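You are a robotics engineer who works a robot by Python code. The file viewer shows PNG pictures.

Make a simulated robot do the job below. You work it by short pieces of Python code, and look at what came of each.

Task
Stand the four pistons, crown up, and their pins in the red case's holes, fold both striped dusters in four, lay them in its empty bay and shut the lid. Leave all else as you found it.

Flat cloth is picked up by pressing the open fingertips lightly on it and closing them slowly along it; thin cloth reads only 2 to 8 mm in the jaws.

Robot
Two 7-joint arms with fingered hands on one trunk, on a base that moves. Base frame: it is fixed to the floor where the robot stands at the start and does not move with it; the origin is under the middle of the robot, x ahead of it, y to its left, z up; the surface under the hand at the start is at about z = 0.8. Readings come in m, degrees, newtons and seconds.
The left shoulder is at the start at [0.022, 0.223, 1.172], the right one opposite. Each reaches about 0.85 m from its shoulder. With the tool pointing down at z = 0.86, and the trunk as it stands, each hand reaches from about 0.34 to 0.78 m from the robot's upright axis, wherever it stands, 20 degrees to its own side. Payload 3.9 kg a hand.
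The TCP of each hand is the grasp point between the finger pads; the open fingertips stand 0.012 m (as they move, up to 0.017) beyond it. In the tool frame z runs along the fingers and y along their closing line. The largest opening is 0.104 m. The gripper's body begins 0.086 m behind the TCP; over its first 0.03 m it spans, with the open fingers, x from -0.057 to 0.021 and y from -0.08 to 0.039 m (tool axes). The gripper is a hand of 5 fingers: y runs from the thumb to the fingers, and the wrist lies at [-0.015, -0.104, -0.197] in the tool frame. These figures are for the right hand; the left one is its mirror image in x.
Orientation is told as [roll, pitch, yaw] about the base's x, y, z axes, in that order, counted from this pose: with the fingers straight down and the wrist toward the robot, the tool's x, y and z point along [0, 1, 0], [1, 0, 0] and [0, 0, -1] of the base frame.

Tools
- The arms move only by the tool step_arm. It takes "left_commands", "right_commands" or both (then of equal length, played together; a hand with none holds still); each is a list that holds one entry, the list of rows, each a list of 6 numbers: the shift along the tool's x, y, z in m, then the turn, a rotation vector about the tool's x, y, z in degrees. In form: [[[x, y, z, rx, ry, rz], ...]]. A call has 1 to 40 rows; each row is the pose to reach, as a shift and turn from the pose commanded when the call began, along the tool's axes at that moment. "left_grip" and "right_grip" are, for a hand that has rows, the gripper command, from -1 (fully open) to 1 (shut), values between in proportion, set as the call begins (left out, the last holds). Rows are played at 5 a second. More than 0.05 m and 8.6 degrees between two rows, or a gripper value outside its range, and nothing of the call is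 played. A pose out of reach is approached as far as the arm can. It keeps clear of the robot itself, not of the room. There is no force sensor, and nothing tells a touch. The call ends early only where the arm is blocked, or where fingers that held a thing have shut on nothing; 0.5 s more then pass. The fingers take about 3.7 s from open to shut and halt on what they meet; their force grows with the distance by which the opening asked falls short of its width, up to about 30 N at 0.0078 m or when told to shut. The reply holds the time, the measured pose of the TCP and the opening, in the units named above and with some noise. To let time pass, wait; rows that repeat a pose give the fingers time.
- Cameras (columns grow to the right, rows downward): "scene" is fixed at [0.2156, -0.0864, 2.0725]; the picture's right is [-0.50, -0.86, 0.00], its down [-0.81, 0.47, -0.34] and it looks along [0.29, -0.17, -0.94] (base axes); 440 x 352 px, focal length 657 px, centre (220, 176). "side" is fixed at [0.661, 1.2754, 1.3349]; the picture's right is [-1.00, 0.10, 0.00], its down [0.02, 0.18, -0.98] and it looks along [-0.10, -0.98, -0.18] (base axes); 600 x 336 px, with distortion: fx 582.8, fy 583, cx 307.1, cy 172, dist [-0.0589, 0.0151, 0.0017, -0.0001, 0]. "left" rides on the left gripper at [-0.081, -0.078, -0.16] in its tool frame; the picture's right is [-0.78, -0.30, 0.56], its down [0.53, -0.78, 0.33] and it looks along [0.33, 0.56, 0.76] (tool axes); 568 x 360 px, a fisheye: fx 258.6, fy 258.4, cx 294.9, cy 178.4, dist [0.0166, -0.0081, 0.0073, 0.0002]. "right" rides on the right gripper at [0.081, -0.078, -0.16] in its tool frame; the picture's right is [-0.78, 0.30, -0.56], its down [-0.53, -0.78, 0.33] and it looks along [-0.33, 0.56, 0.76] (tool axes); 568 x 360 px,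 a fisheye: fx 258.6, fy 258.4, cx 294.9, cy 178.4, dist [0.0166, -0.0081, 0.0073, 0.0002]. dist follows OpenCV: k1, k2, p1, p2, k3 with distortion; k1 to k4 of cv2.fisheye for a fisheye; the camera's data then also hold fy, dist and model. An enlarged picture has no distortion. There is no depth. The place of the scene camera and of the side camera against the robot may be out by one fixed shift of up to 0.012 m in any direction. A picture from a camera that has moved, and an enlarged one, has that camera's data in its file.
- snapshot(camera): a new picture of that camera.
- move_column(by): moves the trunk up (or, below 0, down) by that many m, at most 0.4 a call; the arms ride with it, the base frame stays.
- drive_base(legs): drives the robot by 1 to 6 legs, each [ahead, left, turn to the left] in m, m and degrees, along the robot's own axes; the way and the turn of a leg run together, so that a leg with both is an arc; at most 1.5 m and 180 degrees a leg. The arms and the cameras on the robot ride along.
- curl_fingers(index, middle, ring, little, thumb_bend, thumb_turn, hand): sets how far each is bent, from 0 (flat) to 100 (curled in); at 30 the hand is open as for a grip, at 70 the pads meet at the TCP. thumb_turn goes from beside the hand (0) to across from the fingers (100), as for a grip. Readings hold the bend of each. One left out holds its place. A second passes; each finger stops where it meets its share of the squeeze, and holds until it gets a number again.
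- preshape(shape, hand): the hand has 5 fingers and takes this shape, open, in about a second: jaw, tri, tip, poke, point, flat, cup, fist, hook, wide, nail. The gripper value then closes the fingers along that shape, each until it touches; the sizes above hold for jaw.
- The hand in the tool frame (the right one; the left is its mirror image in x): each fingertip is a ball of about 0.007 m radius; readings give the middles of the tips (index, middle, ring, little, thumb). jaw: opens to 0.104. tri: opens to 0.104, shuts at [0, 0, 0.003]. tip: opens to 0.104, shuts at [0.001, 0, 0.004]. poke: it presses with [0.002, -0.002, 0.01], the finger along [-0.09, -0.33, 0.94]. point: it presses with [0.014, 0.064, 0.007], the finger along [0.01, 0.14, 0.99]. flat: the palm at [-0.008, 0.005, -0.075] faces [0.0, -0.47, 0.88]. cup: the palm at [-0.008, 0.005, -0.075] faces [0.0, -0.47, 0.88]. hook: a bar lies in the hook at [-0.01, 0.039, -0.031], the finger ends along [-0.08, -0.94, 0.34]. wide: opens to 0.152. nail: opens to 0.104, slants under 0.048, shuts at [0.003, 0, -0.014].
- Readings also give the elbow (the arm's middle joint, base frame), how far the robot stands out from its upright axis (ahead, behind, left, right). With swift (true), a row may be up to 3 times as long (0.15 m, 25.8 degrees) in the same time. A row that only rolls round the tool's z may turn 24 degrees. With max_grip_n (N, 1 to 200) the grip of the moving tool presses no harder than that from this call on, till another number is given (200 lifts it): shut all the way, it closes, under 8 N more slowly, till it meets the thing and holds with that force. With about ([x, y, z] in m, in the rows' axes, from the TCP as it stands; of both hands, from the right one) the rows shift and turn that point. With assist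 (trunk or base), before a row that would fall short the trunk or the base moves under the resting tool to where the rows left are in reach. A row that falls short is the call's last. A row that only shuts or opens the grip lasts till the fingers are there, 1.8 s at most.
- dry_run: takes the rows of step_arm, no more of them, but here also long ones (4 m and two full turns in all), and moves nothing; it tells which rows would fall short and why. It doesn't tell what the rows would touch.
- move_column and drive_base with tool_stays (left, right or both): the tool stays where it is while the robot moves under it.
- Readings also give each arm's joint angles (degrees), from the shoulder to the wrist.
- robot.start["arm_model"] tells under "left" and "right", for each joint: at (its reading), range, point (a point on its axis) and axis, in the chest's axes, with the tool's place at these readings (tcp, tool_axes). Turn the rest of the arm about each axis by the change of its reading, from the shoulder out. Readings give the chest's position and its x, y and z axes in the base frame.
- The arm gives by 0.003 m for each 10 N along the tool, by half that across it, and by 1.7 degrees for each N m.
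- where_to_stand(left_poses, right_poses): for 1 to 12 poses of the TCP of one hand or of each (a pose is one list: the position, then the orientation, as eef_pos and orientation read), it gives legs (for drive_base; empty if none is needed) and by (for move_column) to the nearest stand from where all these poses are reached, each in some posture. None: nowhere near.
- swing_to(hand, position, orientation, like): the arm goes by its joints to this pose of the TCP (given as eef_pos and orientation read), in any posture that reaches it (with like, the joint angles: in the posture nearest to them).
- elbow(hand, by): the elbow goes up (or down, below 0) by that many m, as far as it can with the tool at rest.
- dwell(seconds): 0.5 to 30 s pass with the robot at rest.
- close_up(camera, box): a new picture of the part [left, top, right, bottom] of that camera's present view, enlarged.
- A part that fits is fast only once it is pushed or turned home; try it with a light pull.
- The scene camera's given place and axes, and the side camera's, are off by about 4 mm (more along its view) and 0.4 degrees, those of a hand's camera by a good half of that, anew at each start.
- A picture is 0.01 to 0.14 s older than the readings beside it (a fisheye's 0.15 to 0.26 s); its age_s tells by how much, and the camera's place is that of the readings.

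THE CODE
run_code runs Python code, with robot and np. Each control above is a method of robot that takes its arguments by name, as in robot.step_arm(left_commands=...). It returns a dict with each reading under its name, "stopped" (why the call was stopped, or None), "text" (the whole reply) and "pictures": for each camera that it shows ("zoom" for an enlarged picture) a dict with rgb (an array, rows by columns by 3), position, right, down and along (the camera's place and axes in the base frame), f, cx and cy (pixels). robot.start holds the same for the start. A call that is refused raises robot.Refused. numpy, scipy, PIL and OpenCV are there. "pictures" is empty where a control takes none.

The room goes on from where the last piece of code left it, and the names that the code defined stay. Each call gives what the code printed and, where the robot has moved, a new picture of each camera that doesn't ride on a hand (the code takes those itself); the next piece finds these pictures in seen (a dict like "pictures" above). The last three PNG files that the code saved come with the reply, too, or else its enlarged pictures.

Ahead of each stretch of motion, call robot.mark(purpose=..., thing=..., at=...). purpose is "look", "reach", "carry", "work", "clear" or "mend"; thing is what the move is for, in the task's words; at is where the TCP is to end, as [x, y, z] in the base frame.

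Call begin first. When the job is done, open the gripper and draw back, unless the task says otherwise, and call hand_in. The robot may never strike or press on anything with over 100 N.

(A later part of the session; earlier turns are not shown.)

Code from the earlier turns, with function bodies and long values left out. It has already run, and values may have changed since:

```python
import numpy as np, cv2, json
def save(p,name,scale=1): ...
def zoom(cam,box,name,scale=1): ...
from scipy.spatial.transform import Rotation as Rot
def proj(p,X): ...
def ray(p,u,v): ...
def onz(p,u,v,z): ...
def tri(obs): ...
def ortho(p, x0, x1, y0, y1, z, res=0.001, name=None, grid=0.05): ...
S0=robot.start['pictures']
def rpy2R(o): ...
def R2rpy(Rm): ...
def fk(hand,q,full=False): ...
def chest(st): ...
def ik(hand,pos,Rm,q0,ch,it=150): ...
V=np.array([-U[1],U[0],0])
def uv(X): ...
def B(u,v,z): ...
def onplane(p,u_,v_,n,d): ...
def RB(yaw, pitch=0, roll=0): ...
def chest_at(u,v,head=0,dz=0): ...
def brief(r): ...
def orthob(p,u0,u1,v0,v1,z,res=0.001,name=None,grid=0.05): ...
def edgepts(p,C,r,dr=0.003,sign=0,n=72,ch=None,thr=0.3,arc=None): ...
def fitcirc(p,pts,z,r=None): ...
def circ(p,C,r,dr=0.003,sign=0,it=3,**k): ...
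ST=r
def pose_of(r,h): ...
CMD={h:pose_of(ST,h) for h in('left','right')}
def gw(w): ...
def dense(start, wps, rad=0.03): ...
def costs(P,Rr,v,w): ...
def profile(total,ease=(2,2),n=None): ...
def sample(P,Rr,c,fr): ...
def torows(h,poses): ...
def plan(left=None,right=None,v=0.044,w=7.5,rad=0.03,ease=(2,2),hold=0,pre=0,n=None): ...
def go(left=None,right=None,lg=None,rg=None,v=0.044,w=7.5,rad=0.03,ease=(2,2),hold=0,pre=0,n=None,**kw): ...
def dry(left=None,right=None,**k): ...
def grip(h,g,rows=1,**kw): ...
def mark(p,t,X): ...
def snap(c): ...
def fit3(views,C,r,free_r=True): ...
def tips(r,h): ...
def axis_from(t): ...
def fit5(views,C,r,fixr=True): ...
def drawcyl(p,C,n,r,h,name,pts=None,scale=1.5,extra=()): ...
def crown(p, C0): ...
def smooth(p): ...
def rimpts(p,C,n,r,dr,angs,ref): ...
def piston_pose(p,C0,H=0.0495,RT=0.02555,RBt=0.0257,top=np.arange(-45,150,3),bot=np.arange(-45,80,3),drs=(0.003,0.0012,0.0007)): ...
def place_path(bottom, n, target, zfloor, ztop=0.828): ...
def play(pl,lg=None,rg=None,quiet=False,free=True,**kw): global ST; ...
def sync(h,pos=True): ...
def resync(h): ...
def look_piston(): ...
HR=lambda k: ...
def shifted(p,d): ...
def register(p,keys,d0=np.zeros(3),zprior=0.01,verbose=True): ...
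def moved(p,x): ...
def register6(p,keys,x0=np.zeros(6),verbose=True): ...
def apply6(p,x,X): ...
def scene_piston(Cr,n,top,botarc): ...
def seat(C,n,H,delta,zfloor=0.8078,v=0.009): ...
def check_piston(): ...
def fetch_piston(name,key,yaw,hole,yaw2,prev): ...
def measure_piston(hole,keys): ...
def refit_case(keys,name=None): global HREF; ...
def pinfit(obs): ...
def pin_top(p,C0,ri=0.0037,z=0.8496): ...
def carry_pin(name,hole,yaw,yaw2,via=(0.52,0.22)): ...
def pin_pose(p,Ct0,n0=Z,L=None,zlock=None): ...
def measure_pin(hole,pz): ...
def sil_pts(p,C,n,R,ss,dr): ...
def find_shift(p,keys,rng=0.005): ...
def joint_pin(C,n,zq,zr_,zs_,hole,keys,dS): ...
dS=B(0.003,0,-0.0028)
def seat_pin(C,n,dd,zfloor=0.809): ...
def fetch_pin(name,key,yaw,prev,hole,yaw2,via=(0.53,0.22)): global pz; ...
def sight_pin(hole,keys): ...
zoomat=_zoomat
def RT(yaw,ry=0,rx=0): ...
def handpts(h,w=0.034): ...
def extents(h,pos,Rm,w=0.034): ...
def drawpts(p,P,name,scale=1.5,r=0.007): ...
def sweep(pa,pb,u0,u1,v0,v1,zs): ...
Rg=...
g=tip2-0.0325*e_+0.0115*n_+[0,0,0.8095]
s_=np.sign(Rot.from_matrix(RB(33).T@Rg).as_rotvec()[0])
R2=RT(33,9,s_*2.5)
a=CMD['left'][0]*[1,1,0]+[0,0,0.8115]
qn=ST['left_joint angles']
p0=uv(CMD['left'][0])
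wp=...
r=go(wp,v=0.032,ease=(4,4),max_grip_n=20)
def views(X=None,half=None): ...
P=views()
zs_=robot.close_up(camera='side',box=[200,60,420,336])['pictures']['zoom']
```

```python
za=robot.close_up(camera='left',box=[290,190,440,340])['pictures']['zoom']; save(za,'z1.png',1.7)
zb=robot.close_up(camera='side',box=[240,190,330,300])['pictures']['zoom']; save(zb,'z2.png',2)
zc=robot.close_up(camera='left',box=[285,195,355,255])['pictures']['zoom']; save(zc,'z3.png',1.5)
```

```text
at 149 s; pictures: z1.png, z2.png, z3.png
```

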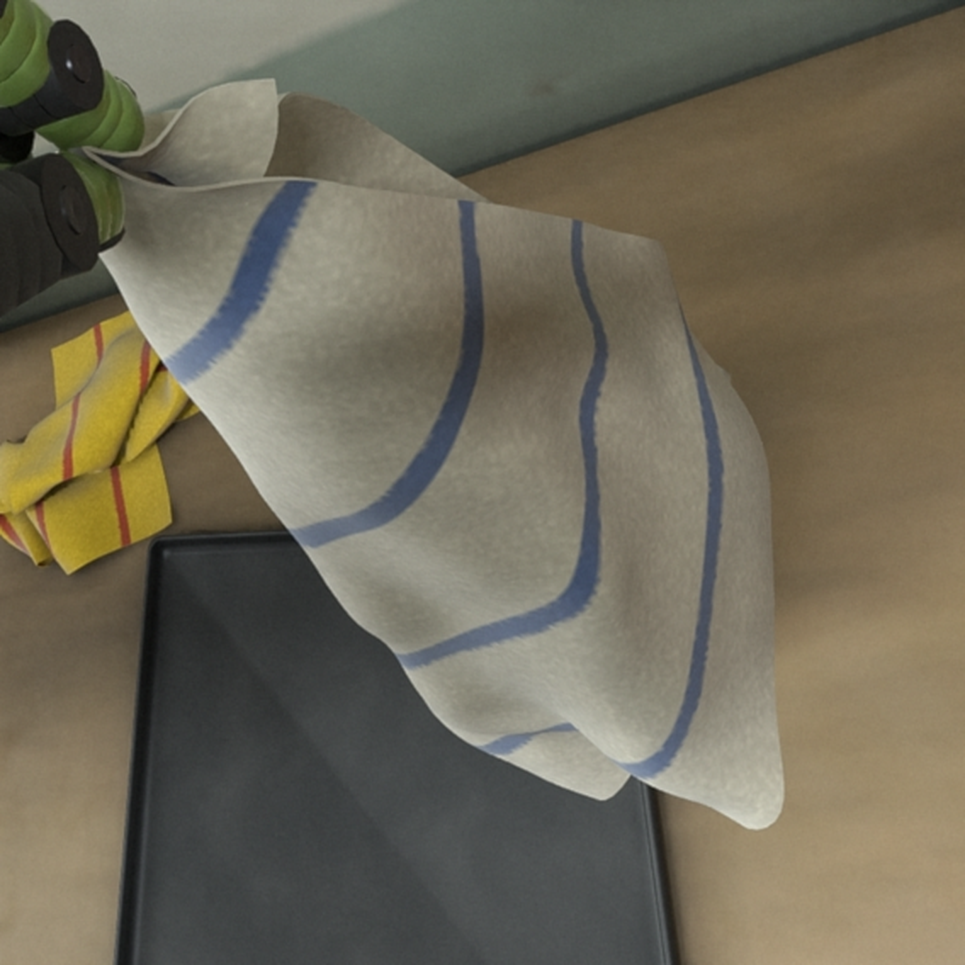

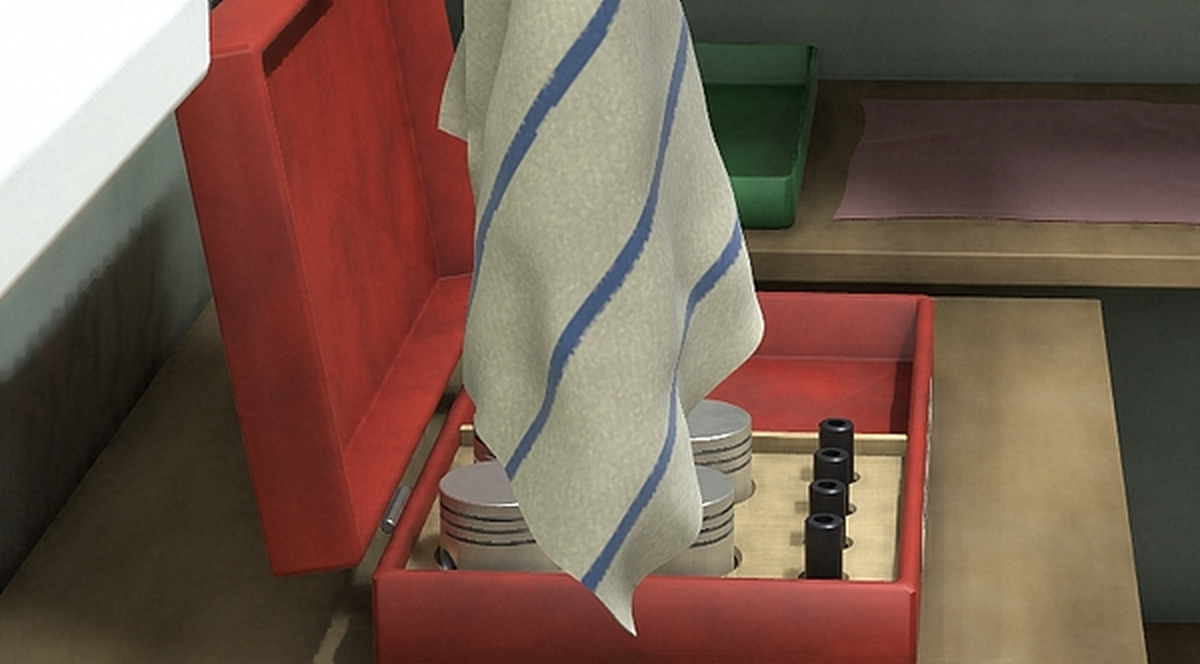

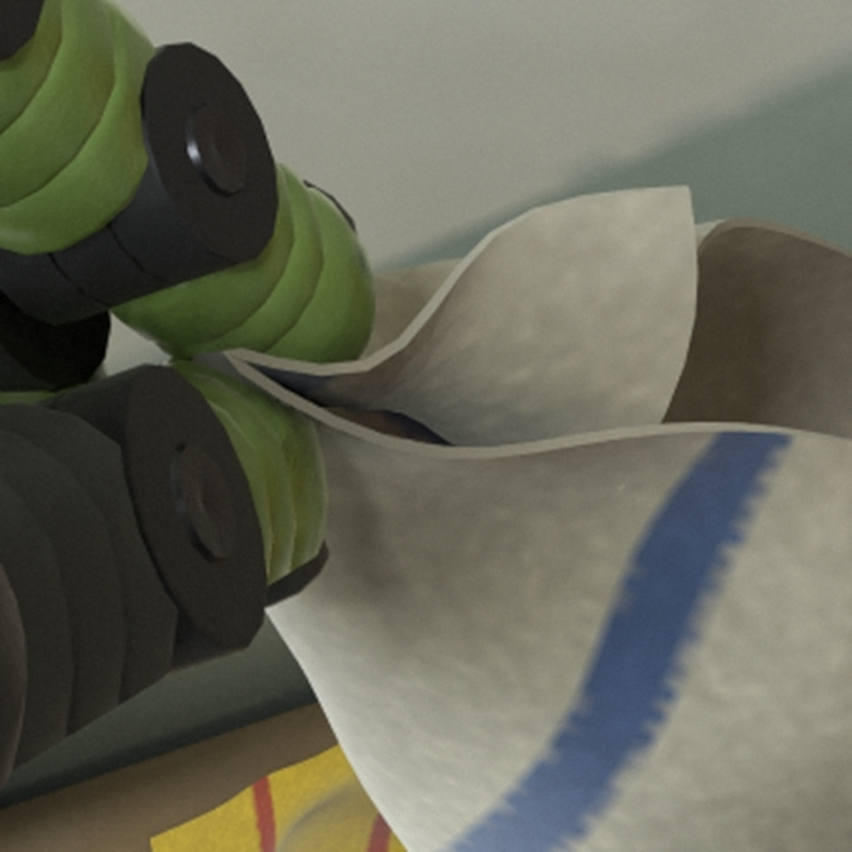

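```python
resync('right')
sd=shifted(zb,dS)
for n,obs in dict(bulge=[(za,770/1.7,826/1.7),(sd,764/2,335/2)],low=[(za,605/1.7,800/1.7),(sd,700/2,535/2)]).items():
    X,e=tri(obs); print(n,uv(X).round(4),np.round(e,4))
for px in[(301,182),(466,202),(577,221),(657,240),(680,300),(730,375)]:
    print(px,[uv(onz(za,px[0]/1.7,px[1]/1.7,z)).round(3) for z in(1.2,1.15,1.1,1.05,1.02)])
print('D',[uv(onplane(sd,440/2,128/2,V,v)).round(3) for v in(0.26,0.3)],'C',uv(onplane(sd,635/2,636/2,V,0.32)).round(3))
for ry in(50,65,80):
    wp=[(B(0.53,0.13,1.07),RT(0,ry,0))]
    print(ry); dry(right=wp); dry(right=wp+[(B(0.56,0.26,1.03),RT(0,ry,0))])
    print(ik('right',wp[0][0],wp[0][1],ST['right_joint angles'],chest(ST)))
```

```text
bulge [0.5122 0.2882 0.9944] [0.0004 0.0004]
low [0.5288 0.3412 0.9469] [0. 0.]
(301, 182) [array([0.586, 0.289, 1.2  ]), array([0.622, 0.313, 1.15 ]), array([0.657, 0.337, 1.1  ]), array([0.692, 0.361, 1.05 ]), array([0.714, 0.376, 1.02 ])]
(466, 202) [array([0.571, 0.259, 1.2  ]), array([0.602, 0.275, 1.15 ]), array([0.634, 0.291, 1.1  ]), array([0.665, 0.307, 1.05 ]), array([0.684, 0.317, 1.02 ])]
(577, 221) [array([0.562, 0.242, 1.2  ]), array([0.59 , 0.254, 1.15 ]), array([0.619, 0.266, 1.1  ]), array([0.648, 0.277, 1.05 ]), array([0.665, 0.284, 1.02 ])]
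(657, 240) [array([0.555, 0.232, 1.2  ]), array([0.581, 0.241, 1.15 ]), array([0.608, 0.25 , 1.1  ]), array([0.635, 0.258, 1.05 ]), array([0.651, 0.264, 1.02 ])]
(680, 300) [array([0.545, 0.232, 1.2  ]), array([0.569, 0.24 , 1.15 ]), array([0.593, 0.249, 1.1  ]), array([0.617, 0.258, 1.05 ]), array([0.632, 0.263, 1.02 ])]
(730, 375) [array([0.532, 0.229, 1.2  ]), array([0.553, 0.237, 1.15 ]), array([0.574, 0.245, 1.1  ]), array([0.595, 0.253, 1.05 ]), array([0.608, 0.258, 1.02 ])]
D [array([0.619, 0.26 , 1.054]), array([0.613, 0.3  , 1.064])] C [0.551 0.32  0.905]
50
every row is in reach
right fingertips at the last pose, as now bent (base frame): [[0.603, 0.046, 1.073], [0.602, 0.035, 1.06], [0.6, 0.022, 1.049], [0.594, -0.002, 1.05], [0.486, 0.059, 1.069]]
every row is in reach
right fingertips at the last pose, as now bent (base frame): [[0.652, 0.169, 1.033], [0.652, 0.159, 1.02], [0.65, 0.145, 1.009], [0.644, 0.122, 1.01], [0.536, 0.183, 1.029]]
(array([-53.88488344, 126.05073917,  53.2492947 , 129.98700439,
        45.34699032, -24.32210959, 127.56091621]), 2.1447490601644904e-05, array([ 0.25344592, -0.33425119,  1.27720307]))
65
every row is in reach
right fingertips at the last pose, as now bent (base frame): [[0.603, 0.045, 1.075], [0.603, 0.038, 1.059], [0.601, 0.028, 1.045], [0.595, 0.005, 1.04], [0.486, 0.059, 1.07]]
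every row is in reach
right fingertips at the last pose, as now bent (base frame): [[0.652, 0.169, 1.035], [0.652, 0.162, 1.019], [0.651, 0.152, 1.005], [0.645, 0.129, 1.0], [0.536, 0.183, 1.03]]
(array([-60.69670066, 121.5710734 ,  51.11351643, 129.58127042,
         1.16969824, -15.31505408, 169.98052349]), 4.2586093884009794e-05, array([ 0.24402317, -0.34854841,  1.2453527 ]))
80
every row is in reach
right fingertips at the last pose, as now bent (base frame): [[0.602, 0.043, 1.076], [0.603, 0.041, 1.059], [0.602, 0.035, 1.043], [0.597, 0.014, 1.032], [0.487, 0.059, 1.07]]
every row is in reach
right fingertips at the last pose, as now bent (base frame): [[0.652, 0.167, 1.036], [0.653, 0.165, 1.019], [0.652, 0.158, 1.003], [0.646, 0.138, 0.991], [0.536, 0.183, 1.03]]
(array([ 30.06816318,  50.9688365 , -32.67666852, 127.45105068,
        61.901662  , -28.84479019,  84.67956859]), 2.806015583119607e-05, array([ 0.19284035, -0.31746338,  0.99037348]))
at 149 s; pictures: scene, side
```

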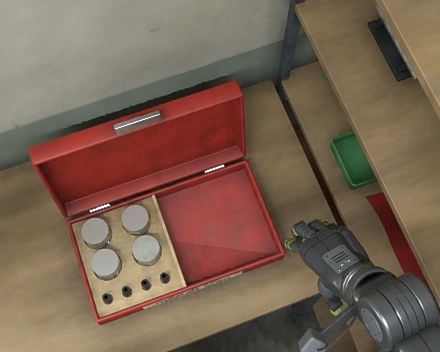

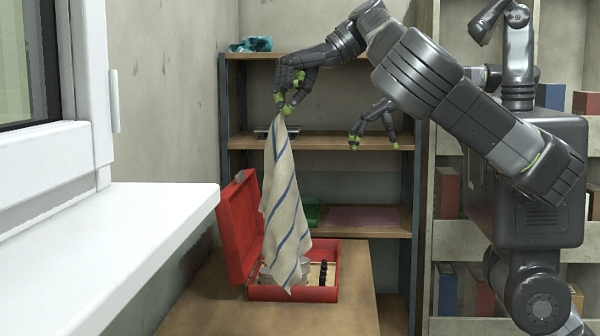

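```python
mark('reach','white duster, the next corner',B(0.58,0.26,1.03))
r=robot.preshape(shape='tip',hand='right'); ST=r; print(r['right_fingertips'],r['right_bend'],r['left_fingertips'])
wp=[(B(0.45,-0.02,1.11),RT(0,30,0),0.1),(B(0.55,0.15,1.06),RT(0,60,0))]
dry(right=wp)
r=go(right=wp,rg=gw(0.05),ease=(3,3)); print(r['right_fingertips'],r['left_fingertips'],uv(r['right_elbow']).round(2))
Rr=snap('right'); save(Rr,'r.png',2)
za=robot.close_up(camera='left',box=[290,190,440,340])['pictures']['zoom']; save(za,'z1.png',1.6)
zr_=zoomat('right',B(0.58,0.28,1.04),70,'z2.png',1.6)
```

```text
[[0.0003, 0.0586, 0.0027], [-0.0089, -0.003, -0.0458], [-0.0249, -0.0067, -0.0519], [-0.0372, -0.0087, -0.0564], [-0.0001, -0.0595, 0.0012]] [31.0, 92.0, 93.0, 93.0, 30.0, 97.0] [[-0.0093, 0.0059, 0.0043], [0.009, -0.0049, 0.0009], [0.025, -0.0057, -0.066], [0.0374, -0.0052, -0.0704], [-0.001, -0.0049, 0.0033]]
every row is in reach
right fingertips at the last pose, as now bent (base frame): [[0.625, 0.058, 1.059], [0.557, 0.021, 1.076], [0.55, 0.008, 1.066], [0.549, -0.003, 1.059], [0.508, 0.076, 1.06]]
right 14 rows -> [0.5509 0.1514 1.0601] err mm [0.9 1.4 0.1] deg [-0.1  0.2 -0.2] w 0.0512 q [-41, 147, 25, 126, 140, 25, 48]
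[[0.0004, 0.0316, 0.0045], [-0.0093, -0.0034, -0.0472], [-0.026, -0.0069, -0.0548], [-0.0359, -0.0085, -0.0618], [0.0, -0.0328, 0.0034]] [[-0.0093, 0.0059, 0.0043], [0.009, -0.0049, 0.0009], [0.025, -0.0057, -0.066], [0.0374, -0.0052, -0.0704], [-0.001, -0.0049, 0.0033]] [ 0.33 -0.21  1.36]
at 155 s; pictures: scene, side, r.png, z1.png, z2.png
```

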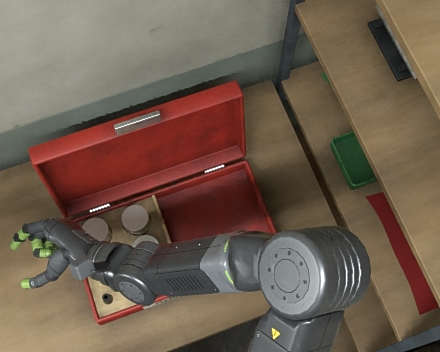

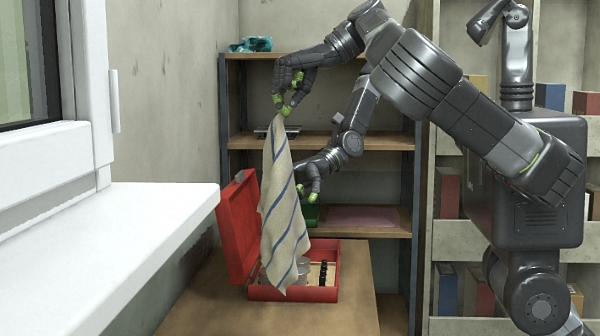

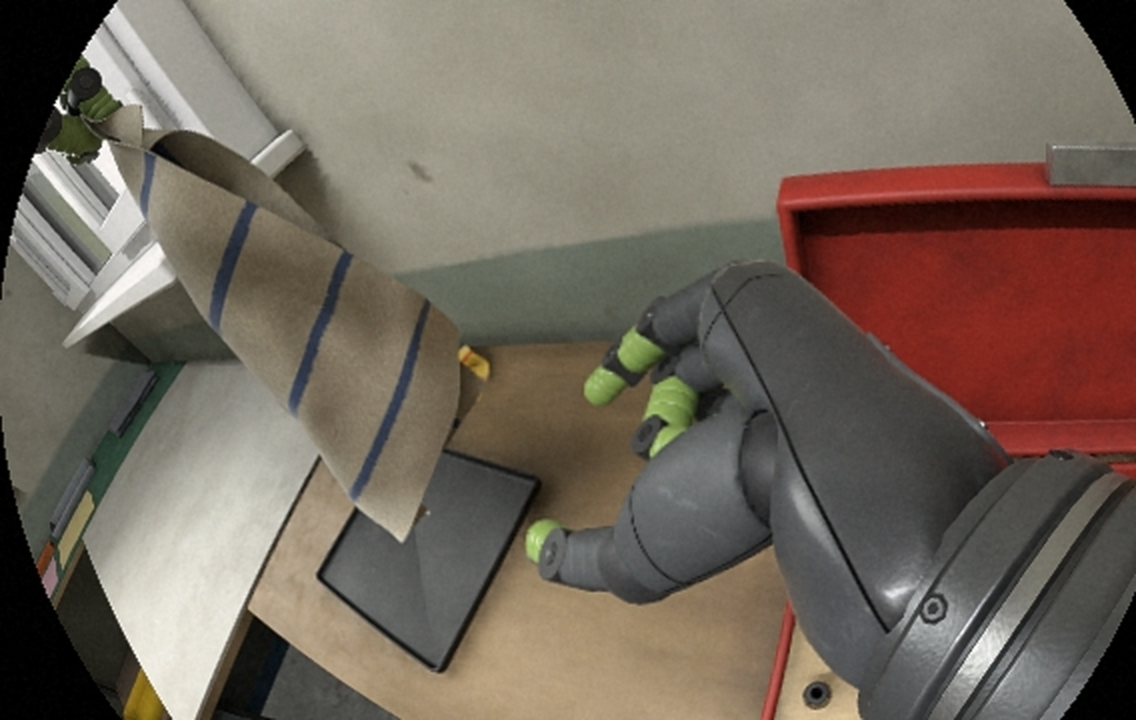

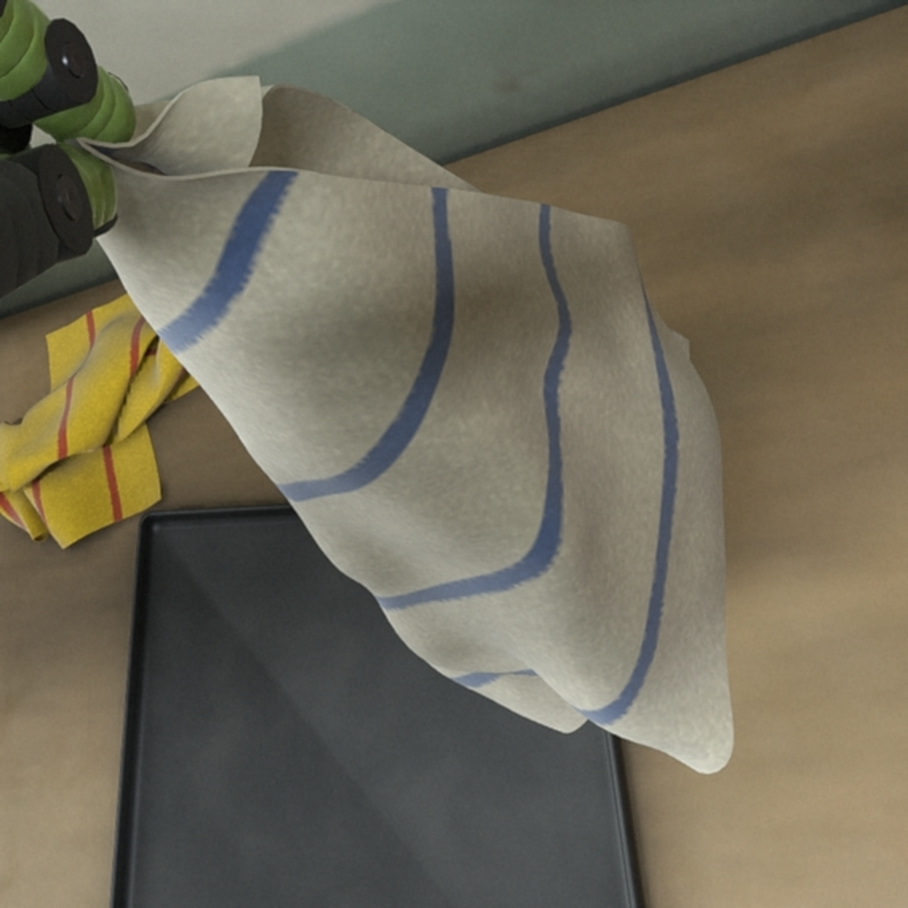

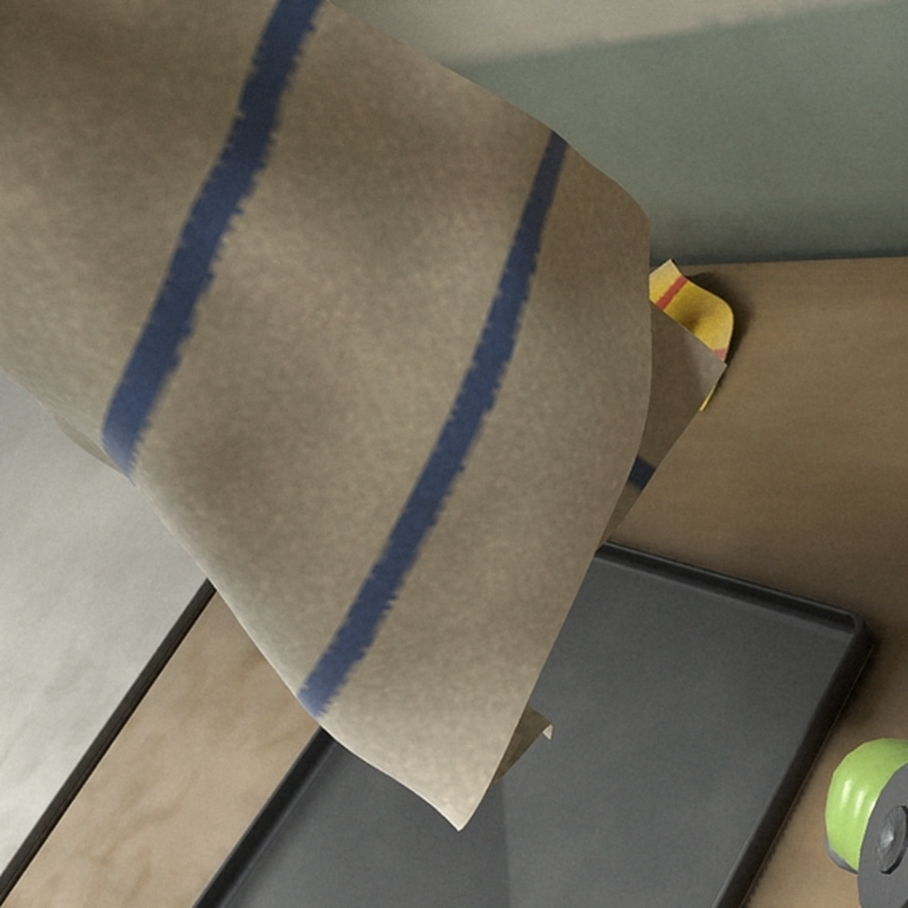

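```python
zb=shifted(robot.close_up(camera='side',box=[240,150,330,260])['pictures']['zoom'],dS); save(zb,'z2.png',1.8)
def epi(pa,u_,v_,pb,ds,sc):
    D=ray(pa,u_,v_); return [(round(d,3),uv(pa['position']+d*D).round(3).tolist(),(proj(pb,pa['position']+d*D)*sc).round(0).tolist()) for d in ds]
X,e=tri([(za,545/1.6,205/1.6),(Rr,348/2,252/2)]); print('s4',uv(X).round(4),np.round(e,4))
X,e=tri([(za,440/1.6,188/1.6),(Rr,251/2,203/2)]); print('s3',uv(X).round(4),np.round(e,4))
X,e=tri([(za,712/1.6,772/1.6),(zr_,461/1.6,829/1.6)]); print('bulge',uv(X).round(4),np.round(e,4))
for n,px in dict(s5=(560,138),Bc=(650,215),D=(727,365),e=(648,400)).items():
    print(n)
    for l in epi(zr_,px[0]/1.6,px[1]/1.6,za,np.arange(0.29,0.42,0.015),1.6): print('   ',l)
zl2=robot.close_up(camera='left',box=[385,215,430,270])['pictures']['zoom']; save(zl2,'z1.png',1.6)
```

```text
s4 [0.5998 0.2563 1.1374] [0.0007 0.0007]
s3 [0.5822 0.2634 1.1855] [0.0005 0.0005]
bulge [0.5137 0.2916 0.9953] [0.0019 0.0019]
s5
    (np.float64(0.29), [0.624, 0.264, 1.08], [571.0, 224.0])
    (np.float64(0.305), [0.632, 0.275, 1.073], [534.0, 222.0])
    (np.float64(0.32), [0.64, 0.286, 1.066], [499.0, 220.0])
    (np.float64(0.335), [0.648, 0.297, 1.06], [467.0, 218.0])
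    (np.float64(0.35), [0.655, 0.308, 1.053], [438.0, 216.0])
    (np.float64(0.365), [0.663, 0.319, 1.046], [411.0, 215.0])
    (np.float64(0.38), [0.671, 0.33, 1.039], [385.0, 213.0])
    (np.float64(0.395), [0.679, 0.341, 1.033], [362.0, 212.0])
    (np.float64(0.41), [0.687, 0.352, 1.026], [340.0, 211.0])
Bc
    (np.float64(0.29), [0.621, 0.253, 1.06], [643.0, 255.0])
    (np.float64(0.305), [0.628, 0.264, 1.052], [606.0, 253.0])
    (np.float64(0.32), [0.636, 0.274, 1.044], [572.0, 251.0])
    (np.float64(0.335), [0.644, 0.284, 1.037], [541.0, 249.0])
    (np.float64(0.35), [0.651, 0.295, 1.029], [512.0, 247.0])
    (np.float64(0.365), [0.659, 0.305, 1.021], [486.0, 246.0])
    (np.float64(0.38), [0.666, 0.315, 1.013], [461.0, 245.0])
    (np.float64(0.395), [0.674, 0.326, 1.005], [438.0, 243.0])
    (np.float64(0.41), [0.681, 0.336, 0.998], [416.0, 242.0])
D
    (np.float64(0.29), [0.603, 0.243, 1.032], [739.0, 344.0])
    (np.float64(0.305), [0.61, 0.252, 1.023], [703.0, 342.0])
    (np.float64(0.32), [0.616, 0.262, 1.014], [669.0, 341.0])
    (np.float64(0.335), [0.623, 0.272, 1.005], [639.0, 340.0])
    (np.float64(0.35), [0.63, 0.282, 0.995], [610.0, 339.0])
    (np.float64(0.365), [0.636, 0.292, 0.986], [584.0, 337.0])
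    (np.float64(0.38), [0.643, 0.301, 0.977], [559.0, 337.0])
    (np.float64(0.395), [0.65, 0.311, 0.968], [537.0, 336.0])
    (np.float64(0.41), [0.656, 0.321, 0.959], [515.0, 335.0])
e
    (np.float64(0.29), [0.591, 0.254, 1.037], [706.0, 392.0])
    (np.float64(0.305), [0.597, 0.265, 1.028], [669.0, 391.0])
    (np.float64(0.32), [0.603, 0.275, 1.019], [635.0, 390.0])
    (np.float64(0.335), [0.609, 0.285, 1.01], [603.0, 389.0])
    (np.float64(0.35), [0.615, 0.296, 1.001], [574.0, 388.0])
    (np.float64(0.365), [0.621, 0.306, 0.992], [547.0, 387.0])
    (np.float64(0.38), [0.627, 0.316, 0.983], [522.0, 387.0])
    (np.float64(0.395), [0.633, 0.327, 0.974], [499.0, 386.0])
    (np.float64(0.41), [0.639, 0.337, 0.965], [477.0, 385.0])
at 155 s; pictures: z2.png, z1.png
```

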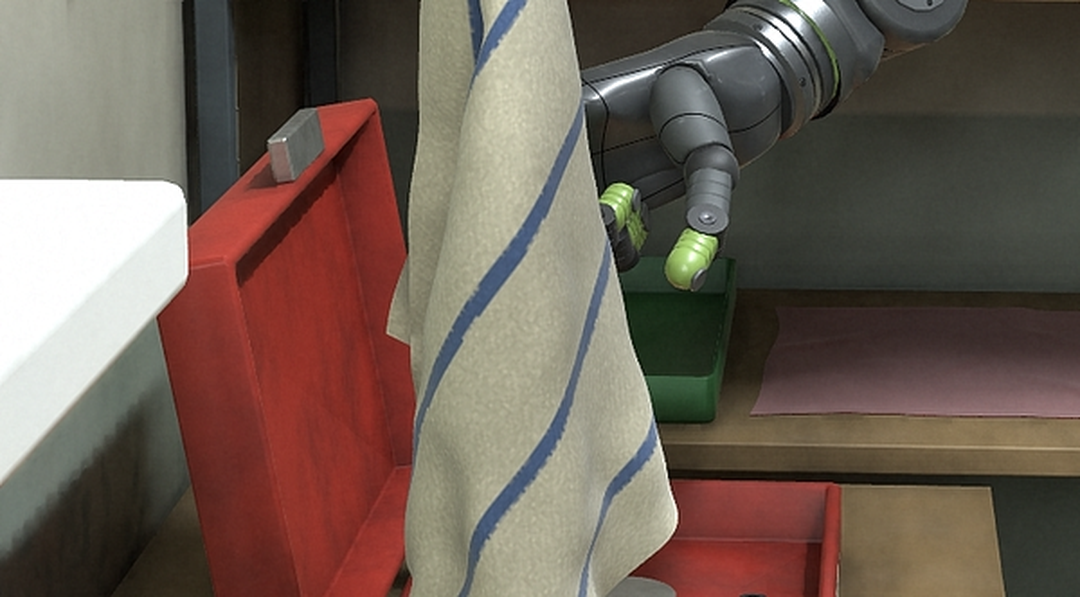

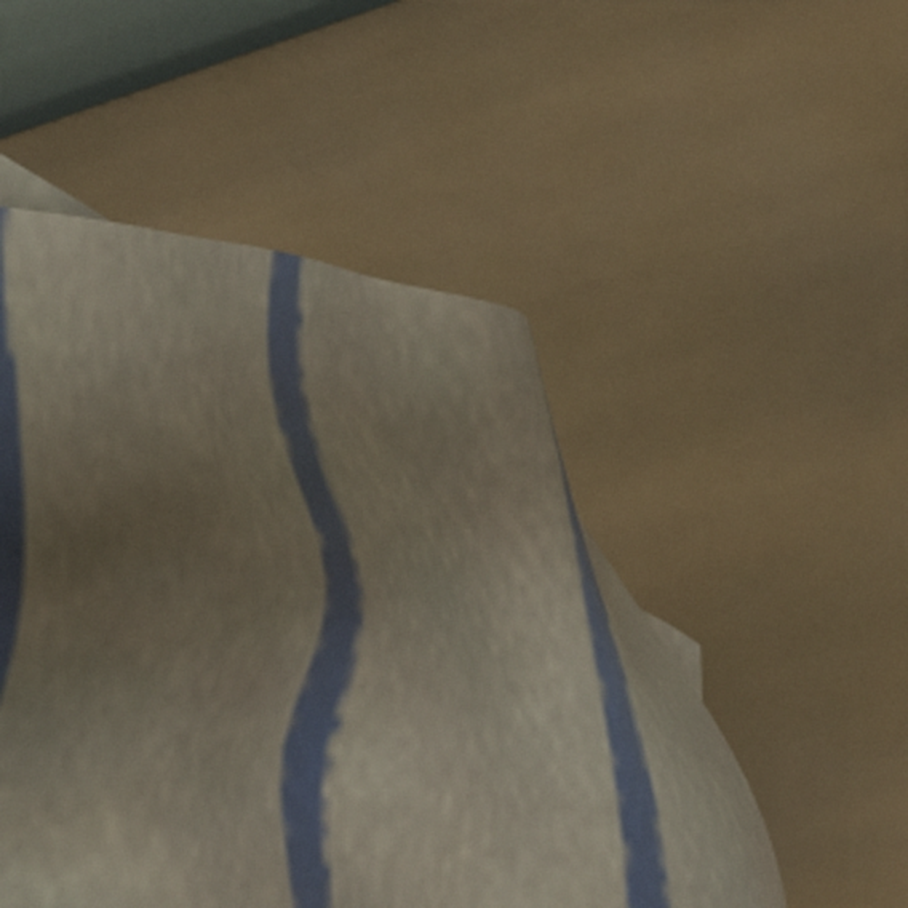

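```python
sync('left'); sync('right')
def rotz(a): return Rot.from_euler('z',a,degrees=True).as_matrix()
lw=[(CMD['left'][0],rotz(-55)@CMD['left'][1])]
Rg=RT(35,48,0); pre=B(0.558,0.232,1.075)-0.075*Rg[:,2]
rw=[(pre,Rg)]
print(uv(pre).round(3),extents('right',pre,Rg,0.04))
dry(lw,rw)
dry(right=rw+[(B(0.558,0.232,1.075),Rg),(B(0.6,0.18,1.12),RT(10,10,0)),(B(0.48,0.18,0.95),RT(10,0,0)),(B(0.63,0.18,0.82),RT(10,0,0))])
```

```text
[0.59  0.186 1.125] (array([ 0.543, -0.051,  1.108]), array([0.672, 0.216, 1.318]))
every row is in reach
left fingertips at the last pose, as now bent (base frame): [[0.596, 0.2, 1.257], [0.604, 0.219, 1.258], [0.605, 0.245, 1.322], [0.613, 0.254, 1.325], [0.597, 0.213, 1.256]]
right fingertips at the last pose, as now bent (base frame): [[0.638, 0.111, 1.123], [0.626, 0.055, 1.15], [0.63, 0.039, 1.144], [0.635, 0.027, 1.14], [0.581, 0.081, 1.124]]
right hand would fall short: row 12, 13, 14, 15, 16, 17, 18, 19, 20, 21, 22, 23 (row 12: joint 1, 2 at its end (1 is at the shoulder); short by 0.01 m and 8.0 degrees; another posture of the arm reaches the last pose; with assist the robot looks for a place from which the rows are in reach)
right fingertips at the last pose, as now bent (base frame): [[0.682, 0.083, 0.817], [0.647, 0.073, 0.868], [0.644, 0.057, 0.876], [0.643, 0.046, 0.883], [0.617, 0.081, 0.818]]
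at 155 s; pictures: scene, side
```

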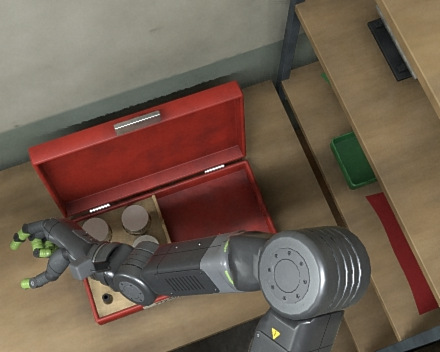

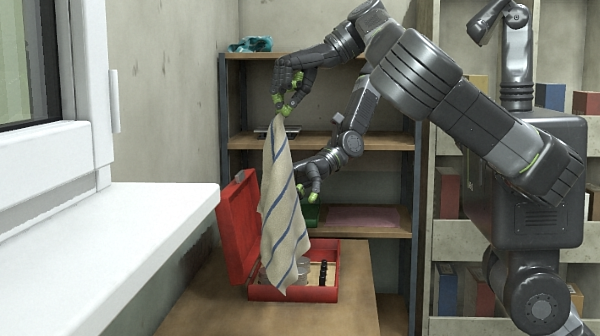

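```python
for h in('left','right'):
    p,Rm,P,A=fk(h,np.zeros(7),True); print(h,A.round(2).tolist(),p.round(3),Rm.round(2).tolist())
def selfmotion(h,q,sign,steps=40,lim=False):
    q=np.array(q,float); p0,R0_=fk(h,q); out=[]; prev=None; c,Rc=chest(ST)
    for i in range(steps):
        p,Rr,P,A=fk(h,q,True); J=np.r_[np.cross(A,p-P).T,0.2*A.T]; nvec=np.linalg.svd(J)[2][-1]
        if prev is None:
            dz=(fk(h,q+nvec,True)[2][3]-P[3])[2]; nvec=nvec*np.sign(dz)*sign
        elif nvec@prev<0: nvec=-nvec
        prev=nvec; q=q+nvec*8
        for _ in range(3):
            p,Rr,P,A=fk(h,q,True); J=np.r_[np.cross(A,p-P).T,0.2*A.T]; e=np.r_[p0-p,0.2*Rot.from_matrix(R0_@Rr.T).as_rotvec()]; q=q+np.degrees(np.linalg.pinv(J)@e)
        out.append((q.copy(),uv(c+Rc@P[3])))
    return out
for q,el in selfmotion('right',ST['right_joint angles'],-1)[::3]: print(q.round(0),el.round(2))
print('pre-grasp')
qq,e,el=ik('right',pre,Rg,ST['right_joint angles'],chest(ST)); print(qq.round(0),e)
for q,el in selfmotion('right',qq,-1)[::3]: print(q.round(0),el.round(2))
```

```text
left [[0.0, -1.0, 0.0], [1.0, 0.0, 0.0], [-0.0, 0.0, 1.0], [0.0, -1.0, 0.0], [-0.0, 0.0, 1.0], [0.0, -1.0, 0.0], [-0.0, 0.0, 1.0]] [ 0.005  0.208 -0.85 ] [[0.0, 0.8, -0.6], [1.0, -0.0, -0.0], [-0.0, -0.6, -0.8]]
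right [[0.0, -1.0, 0.0], [-1.0, -0.0, -0.0], [0.0, -0.0, -1.0], [0.0, -1.0, 0.0], [0.0, -0.0, -1.0], [0.0, -1.0, 0.0], [0.0, -0.0, -1.0]] [ 0.005 -0.208 -0.85 ] [[-0.0, 0.8, -0.6], [1.0, -0.0, -0.0], [-0.0, -0.6, -0.8]]
[-43. 145.  28. 126. 144.  24.  43.] [ 0.33 -0.22  1.35]
[-47. 139.  35. 126. 157.  20.  25.] [ 0.33 -0.24  1.32]
[-52. 134.  41. 126. 171.  18.   8.] [ 0.33 -0.26  1.3 ]
[-57. 131.  48. 126. 185.  18.  -9.] [ 0.33 -0.27  1.28]
[-63. 128.  56. 126. 198.  19. -26.] [ 0.33 -0.28  1.25]
[-71. 125.  66. 126. 210.  22. -41.] [ 0.32 -0.29  1.22]
[-82. 123.  78. 126. 220.  25. -55.] [ 0.32 -0.3   1.19]
[-95. 123.  93. 126. 227.  31. -66.] [ 0.32 -0.3   1.15]
[-108.  124.  109.  126.  231.   37.  -76.] [ 0.31 -0.3   1.11]
[-121.  128.  124.  126.  234.   44.  -85.] [ 0.31 -0.28  1.06]
[-133.  135.  139.  126.  235.   53.  -93.] [ 0.31 -0.26  1.01]
[-142.  145.  153.  126.  234.   64. -102.] [ 0.3  -0.21  0.96]
[-148.  158.  164.  126.  231.   76. -112.] [ 0.29 -0.15  0.92]
[-151.  172.  174.  126.  226.   88. -122.] [ 0.29 -0.08  0.89]
pre-grasp
[-63. 144.  66.  89. 156. -38.   4.] 4.839469071810627e-05
[-65. 143.  70.  89. 151. -39.   8.] [ 0.38 -0.22  1.27]
[-74. 141.  83.  89. 137. -44.  17.] [ 0.39 -0.22  1.23]
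[-84. 142.  98.  89. 124. -50.  24.] [ 0.39 -0.22  1.19]
[-94. 144. 113.  89. 112. -58.  30.] [ 0.4  -0.21  1.15]
[-104.  149.  129.   89.  101.  -68.   33.] [ 0.41 -0.19  1.1 ]
[-112.  156.  144.   89.   91.  -79.   34.] [ 0.41 -0.16  1.06]
[-117.  165.  157.   89.   80.  -90.   33.] [ 0.41 -0.11  1.03]
[-121.  176.  170.   89.   68. -102.   30.] [ 0.41 -0.05  1.01]
[-121.  187.  182.   89.   55. -112.   24.] [0.41 0.01 1.01]
[-120.  197.  194.   89.   41. -120.   16.] [0.4  0.06 1.02]
[-117.  206.  205.   89.   26. -126.    6.] [0.39 0.1  1.04]
[-112.  213.  217.   89.   11. -129.   -5.] [0.39 0.14 1.07]
[-105.  219.  229.   89.   -4. -129.  -16.] [0.38 0.16 1.11]
[ -97.  223.  243.   89.  -18. -128.  -26.] [0.37 0.18 1.14]
at 155 s; pictures: none, as the robot has not moved
```

```python
q0=np.array(ST['right_joint angles']); c_,Rc_=chest(ST)
def trace(h,q0,q1,n=11):
    for f in np.linspace(0,1,n):
        p,Rr,P,A=fk(h,q0+(q1-q0)*f,True); lo,hi=extents(h,c_+Rc_@p,Rc_@Rr,0.05); print('  ',round(f,1),uv(c_+Rc_@p).round(2),'hand',lo.round(2),hi.round(2),'elb',uv(c_+Rc_@P[3]).round(2))
pre=B(0.558,0.232,1.075)-0.09*Rg[:,2]
for seed in([80,40,-80,90,80,-50,50],[40,60,-40,100,80,-50,60],[60,45,-60,95,80,-50,50]):
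    q1,e,el=ik('right',pre,Rg,seed,chest(ST)); print(q1.round(0),round(e,4),uv(el).round(2)); trace('right',q0,q1)
```

```text
[ 86.  36. -65.  87. 113. -60.  29.] 0.0 [ 0.4  -0.21  1.15]
   0.0 [0.55 0.15 1.06] hand [ 0.4  -0.08  1.03] [0.61 0.17 1.24] elb [ 0.33 -0.21  1.36]
   0.1 [0.6  0.05 1.11] hand [ 0.41 -0.15  1.09] [0.65 0.06 1.28] elb [ 0.27 -0.26  1.37]
   0.2 [ 0.62 -0.05  1.15] hand [ 0.4  -0.23  1.12] [ 0.66 -0.03  1.31] elb [ 0.2  -0.3   1.35]
   0.3 [ 0.61 -0.12  1.16] hand [ 0.39 -0.29  1.13] [ 0.66 -0.1   1.32] elb [ 0.16 -0.34  1.3 ]
   0.4 [ 0.61 -0.16  1.15] hand [ 0.38 -0.33  1.12] [ 0.65 -0.14  1.3 ] elb [ 0.14 -0.36  1.24]
   0.5 [ 0.61 -0.17  1.13] hand [ 0.39 -0.35  1.09] [ 0.66 -0.14  1.28] elb [ 0.14 -0.36  1.18]
   0.6 [ 0.62 -0.13  1.11] hand [ 0.42 -0.34  1.07] [ 0.67 -0.11  1.26] elb [ 0.18 -0.36  1.13]
   0.7 [ 0.63 -0.06  1.1 ] hand [ 0.46 -0.3   1.06] [ 0.69 -0.05  1.25] elb [ 0.23 -0.34  1.09]
   0.8 [0.64 0.02 1.11] hand [ 0.51 -0.23  1.07] [0.7  0.04 1.27] elb [ 0.29 -0.31  1.09]
   0.9 [0.62 0.1  1.12] hand [ 0.54 -0.15  1.09] [0.69 0.13 1.29] elb [ 0.35 -0.26  1.11]
   1.0 [0.6  0.18 1.14] hand [ 0.55 -0.06  1.12] [0.68 0.21 1.33] elb [ 0.4  -0.21  1.15]
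[ 73.  28. -43.  87.  97. -75.  33.] 0.0 [ 0.41 -0.18  1.09]
   0.0 [0.55 0.15 1.06] hand [ 0.4  -0.08  1.03] [0.61 0.17 1.24] elb [ 0.33 -0.21  1.36]
   0.1 [0.59 0.06 1.11] hand [ 0.41 -0.15  1.09] [0.64 0.07 1.28] elb [ 0.27 -0.26  1.36]
   0.2 [ 0.61 -0.03  1.15] hand [ 0.4  -0.22  1.12] [ 0.66 -0.01  1.31] elb [ 0.21 -0.31  1.34]
   0.3 [ 0.61 -0.1   1.16] hand [ 0.39 -0.28  1.13] [ 0.65 -0.08  1.32] elb [ 0.17 -0.34  1.29]
   0.4 [ 0.61 -0.14  1.15] hand [ 0.38 -0.32  1.12] [ 0.65 -0.12  1.31] elb [ 0.14 -0.36  1.23]
   0.5 [ 0.61 -0.15  1.13] hand [ 0.39 -0.34  1.1 ] [ 0.65 -0.13  1.29] elb [ 0.15 -0.36  1.16]
   0.6 [ 0.62 -0.13  1.11] hand [ 0.42 -0.33  1.07] [ 0.66 -0.11  1.26] elb [ 0.18 -0.35  1.1 ]
   0.7 [ 0.63 -0.07  1.1 ] hand [ 0.46 -0.3   1.06] [ 0.68 -0.06  1.25] elb [ 0.23 -0.33  1.06]
   0.8 [0.63 0.01 1.1 ] hand [ 0.5  -0.24  1.07] [0.69 0.03 1.26] elb [ 0.29 -0.29  1.05]
   0.9 [0.62 0.1  1.12] hand [ 0.54 -0.16  1.09] [0.69 0.12 1.29] elb [ 0.36 -0.24  1.06]
   1.0 [0.6  0.18 1.14] hand [ 0.55 -0.06  1.12] [0.68 0.21 1.33] elb [ 0.41 -0.18  1.09]
[ 78.  32. -52.  87. 104. -68.  31.] 0.0 [ 0.41 -0.2   1.12]
   0.0 [0.55 0.15 1.06] hand [ 0.4  -0.08  1.03] [0.61 0.17 1.24] elb [ 0.33 -0.21  1.36]
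   0.1 [0.6  0.05 1.11] hand [ 0.41 -0.15  1.09] [0.65 0.07 1.28] elb [ 0.27 -0.26  1.37]
   0.2 [ 0.61 -0.04  1.15] hand [ 0.4  -0.22  1.12] [ 0.66 -0.02  1.31] elb [ 0.21 -0.3   1.34]
   0.3 [ 0.61 -0.11  1.16] hand [ 0.39 -0.28  1.13] [ 0.66 -0.09  1.32] elb [ 0.16 -0.34  1.3 ]
   0.4 [ 0.61 -0.15  1.15] hand [ 0.38 -0.33  1.12] [ 0.65 -0.13  1.31] elb [ 0.14 -0.36  1.24]
   0.5 [ 0.61 -0.16  1.13] hand [ 0.39 -0.34  1.1 ] [ 0.66 -0.14  1.28] elb [ 0.15 -0.36  1.17]
   0.6 [ 0.62 -0.13  1.11] hand [ 0.42 -0.33  1.07] [ 0.67 -0.11  1.26] elb [ 0.18 -0.35  1.12]
   0.7 [ 0.63 -0.07  1.1 ] hand [ 0.46 -0.3   1.06] [ 0.68 -0.06  1.25] elb [ 0.23 -0.33  1.08]
   0.8 [0.63 0.01 1.1 ] hand [ 0.5  -0.24  1.07] [0.7  0.03 1.26] elb [ 0.29 -0.3   1.06]
   0.9 [0.62 0.1  1.12] hand [ 0.54 -0.16  1.09] [0.69 0.12 1.29] elb [ 0.35 -0.25  1.08]
   1.0 [0.6  0.18 1.14] hand [ 0.55 -0.06  1.12] [0.68 0.21 1.33] elb [ 0.41 -0.2   1.12]
at 155 s; pictures: none, as the robot has not moved
```

```python
mark('work','white duster, turn its corner to the other hand',lw[0][0])
r=go(lw,w=5.5,ease=(3,3)); print(r['left_fingertips'])
q1,e,el=ik('right',pre,Rg,[80,40,-80,90,80,-50,50],chest(ST))
mark('reach','white duster, the next corner',pre)
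def swing(h,p,Rm,like):
    global ST
    r=robot.swing_to(hand=h,position=[float(x) for x in p],orientation=[float(x) for x in R2rpy(Rm)],like=[float(x) for x in like]); ST=r; resync(h); brief(r); return r
try: r=swing('right',pre,Rg,q1)
except robot.Refused as ex: print('refused',ex)
```

```text
left 13 rows -> [0.5599 0.2995 1.2599] err mm [-2.6 -1.   0.6] deg [-0.1  0.1 -0.1] w 0.0 q [110, 49, -66, 105, -83, 69, -162]
[[-0.0093, 0.0059, 0.0043], [0.009, -0.0049, 0.0009], [0.025, -0.0057, -0.066], [0.0374, -0.0052, -0.0704], [-0.001, -0.0049, 0.0033]]
left uvz [0.5587 0.2943 1.2615] rpy(bench) [  0.  -18.  -45.2] w 0.0 q [110.5, 48.7, -66.3, 105.2, -83.4, 69.2, -161.2] elb [0.34 0.64 1.25]
right uvz [ 0.5372 -0.0389  1.1314] rpy(bench) [ 54.  -34.8  -5.3] w 0.0512 q [8.9, 102.1, -16.8, 131.2, 108.6, 13.4, 26.2] elb [ 0.14 -0.36  1.24]
t 161.9 stopped stopped (right hand): the arm was blocked; the commanded pose is now the measured one base [0.1297, 0.1674, -8.6] chest [0.1096, 0.1696, 1.1738]
at 162 s; pictures: scene, side
```

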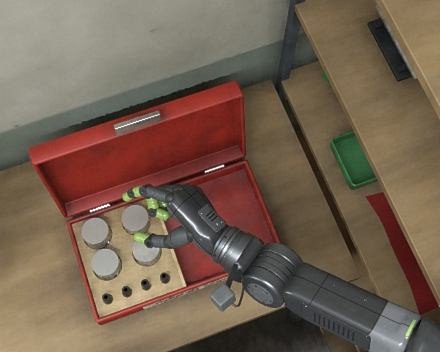

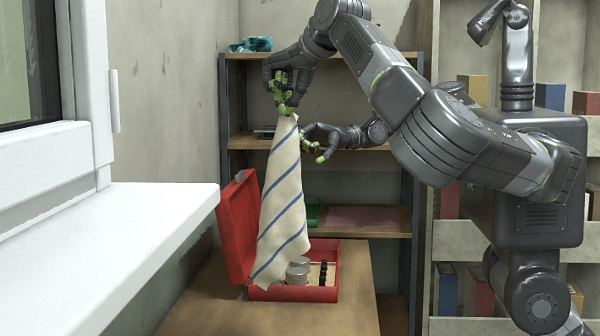

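```python
print(r['text'])
za_=robot.close_up(camera='scene',box=[300,230,440,352])['pictures']['zoom']; save(za_,'z1.png',2)
zb_=robot.close_up(camera='side',box=[370,40,560,230])['pictures']['zoom']; save(zb_,'z2.png',1.8)
print(uv(onz(S0['scene'],281,80,0.8)), uv(onz(S0['scene'],297,3,1.2)))
print('shelf upright', [uv(onplane(shifted(S0['side'],dS),420,130,V,v)).round(3) for v in(-0.42,-0.45,-0.5)])
Rr=snap('right'); save(Rr,'r.png',2)
```

```text
time: 161.9
left_eef_pos: [0.5972, 0.2054, 1.2615]
left_orientation: [0.0, -18.0, -54.0]
left_width: 0.0
left_shape: tri
left_bend: [66.0, 73.0, 100.0, 100.0, 70.0, 100.0]
left_fingertips: [[-0.0093, 0.0059, 0.0043], [0.009, -0.0049, 0.0009], [0.025, -0.0057, -0.066], [0.0374, -0.0052, -0.0704], [-0.001, -0.0049, 0.0033]]
left_joint angles: [110.5, 48.7, -66.3, 105.2, -83.4, 69.2, -161.2]
left_elbow: [0.43, 0.585, 1.252]
right_eef_pos: [0.5249, -0.1206, 1.1314]
right_orientation: [54.0, -34.8, -14.1]
right_width: 0.0512
right_shape: tip
right_bend: [50.0, 93.0, 95.0, 96.0, 49.0, 100.0]
right_fingertips: [[0.0004, 0.0316, 0.0045], [-0.0093, -0.0034, -0.0472], [-0.026, -0.0069, -0.0548], [-0.0359, -0.0085, -0.0618], [0.0, -0.0328, 0.0034]]
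right_joint angles: [8.9, 102.1, -16.8, 131.2, 108.6, 13.4, 26.2]
right_elbow: [0.08, -0.375, 1.237]
trunk travel left (down, up): [-0.288, 0.103]
robot x, y, heading: [0.1297, 0.1674, -8.6]
stands out: [0.5, 0.37, 0.53, 0.62]
chest position: [0.1096, 0.1696, 1.1738]
chest axes: [[0.9882, -0.1478, -0.0399], [0.148, 0.989, 0.0011], [0.0393, -0.007, 0.9992]]
stopped (right hand): the arm was blocked; the commanded pose is now the measured one
[ 0.8138052  -0.42480692  0.8       ] [ 0.74422035 -0.38418492  1.2       ]
shelf upright [array([ 0.217, -0.42 ,  1.143]), array([ 0.213, -0.45 ,  1.14 ]), array([ 0.206, -0.5  ,  1.135])]
at 165 s; pictures: z1.png, z2.png, r.png
```

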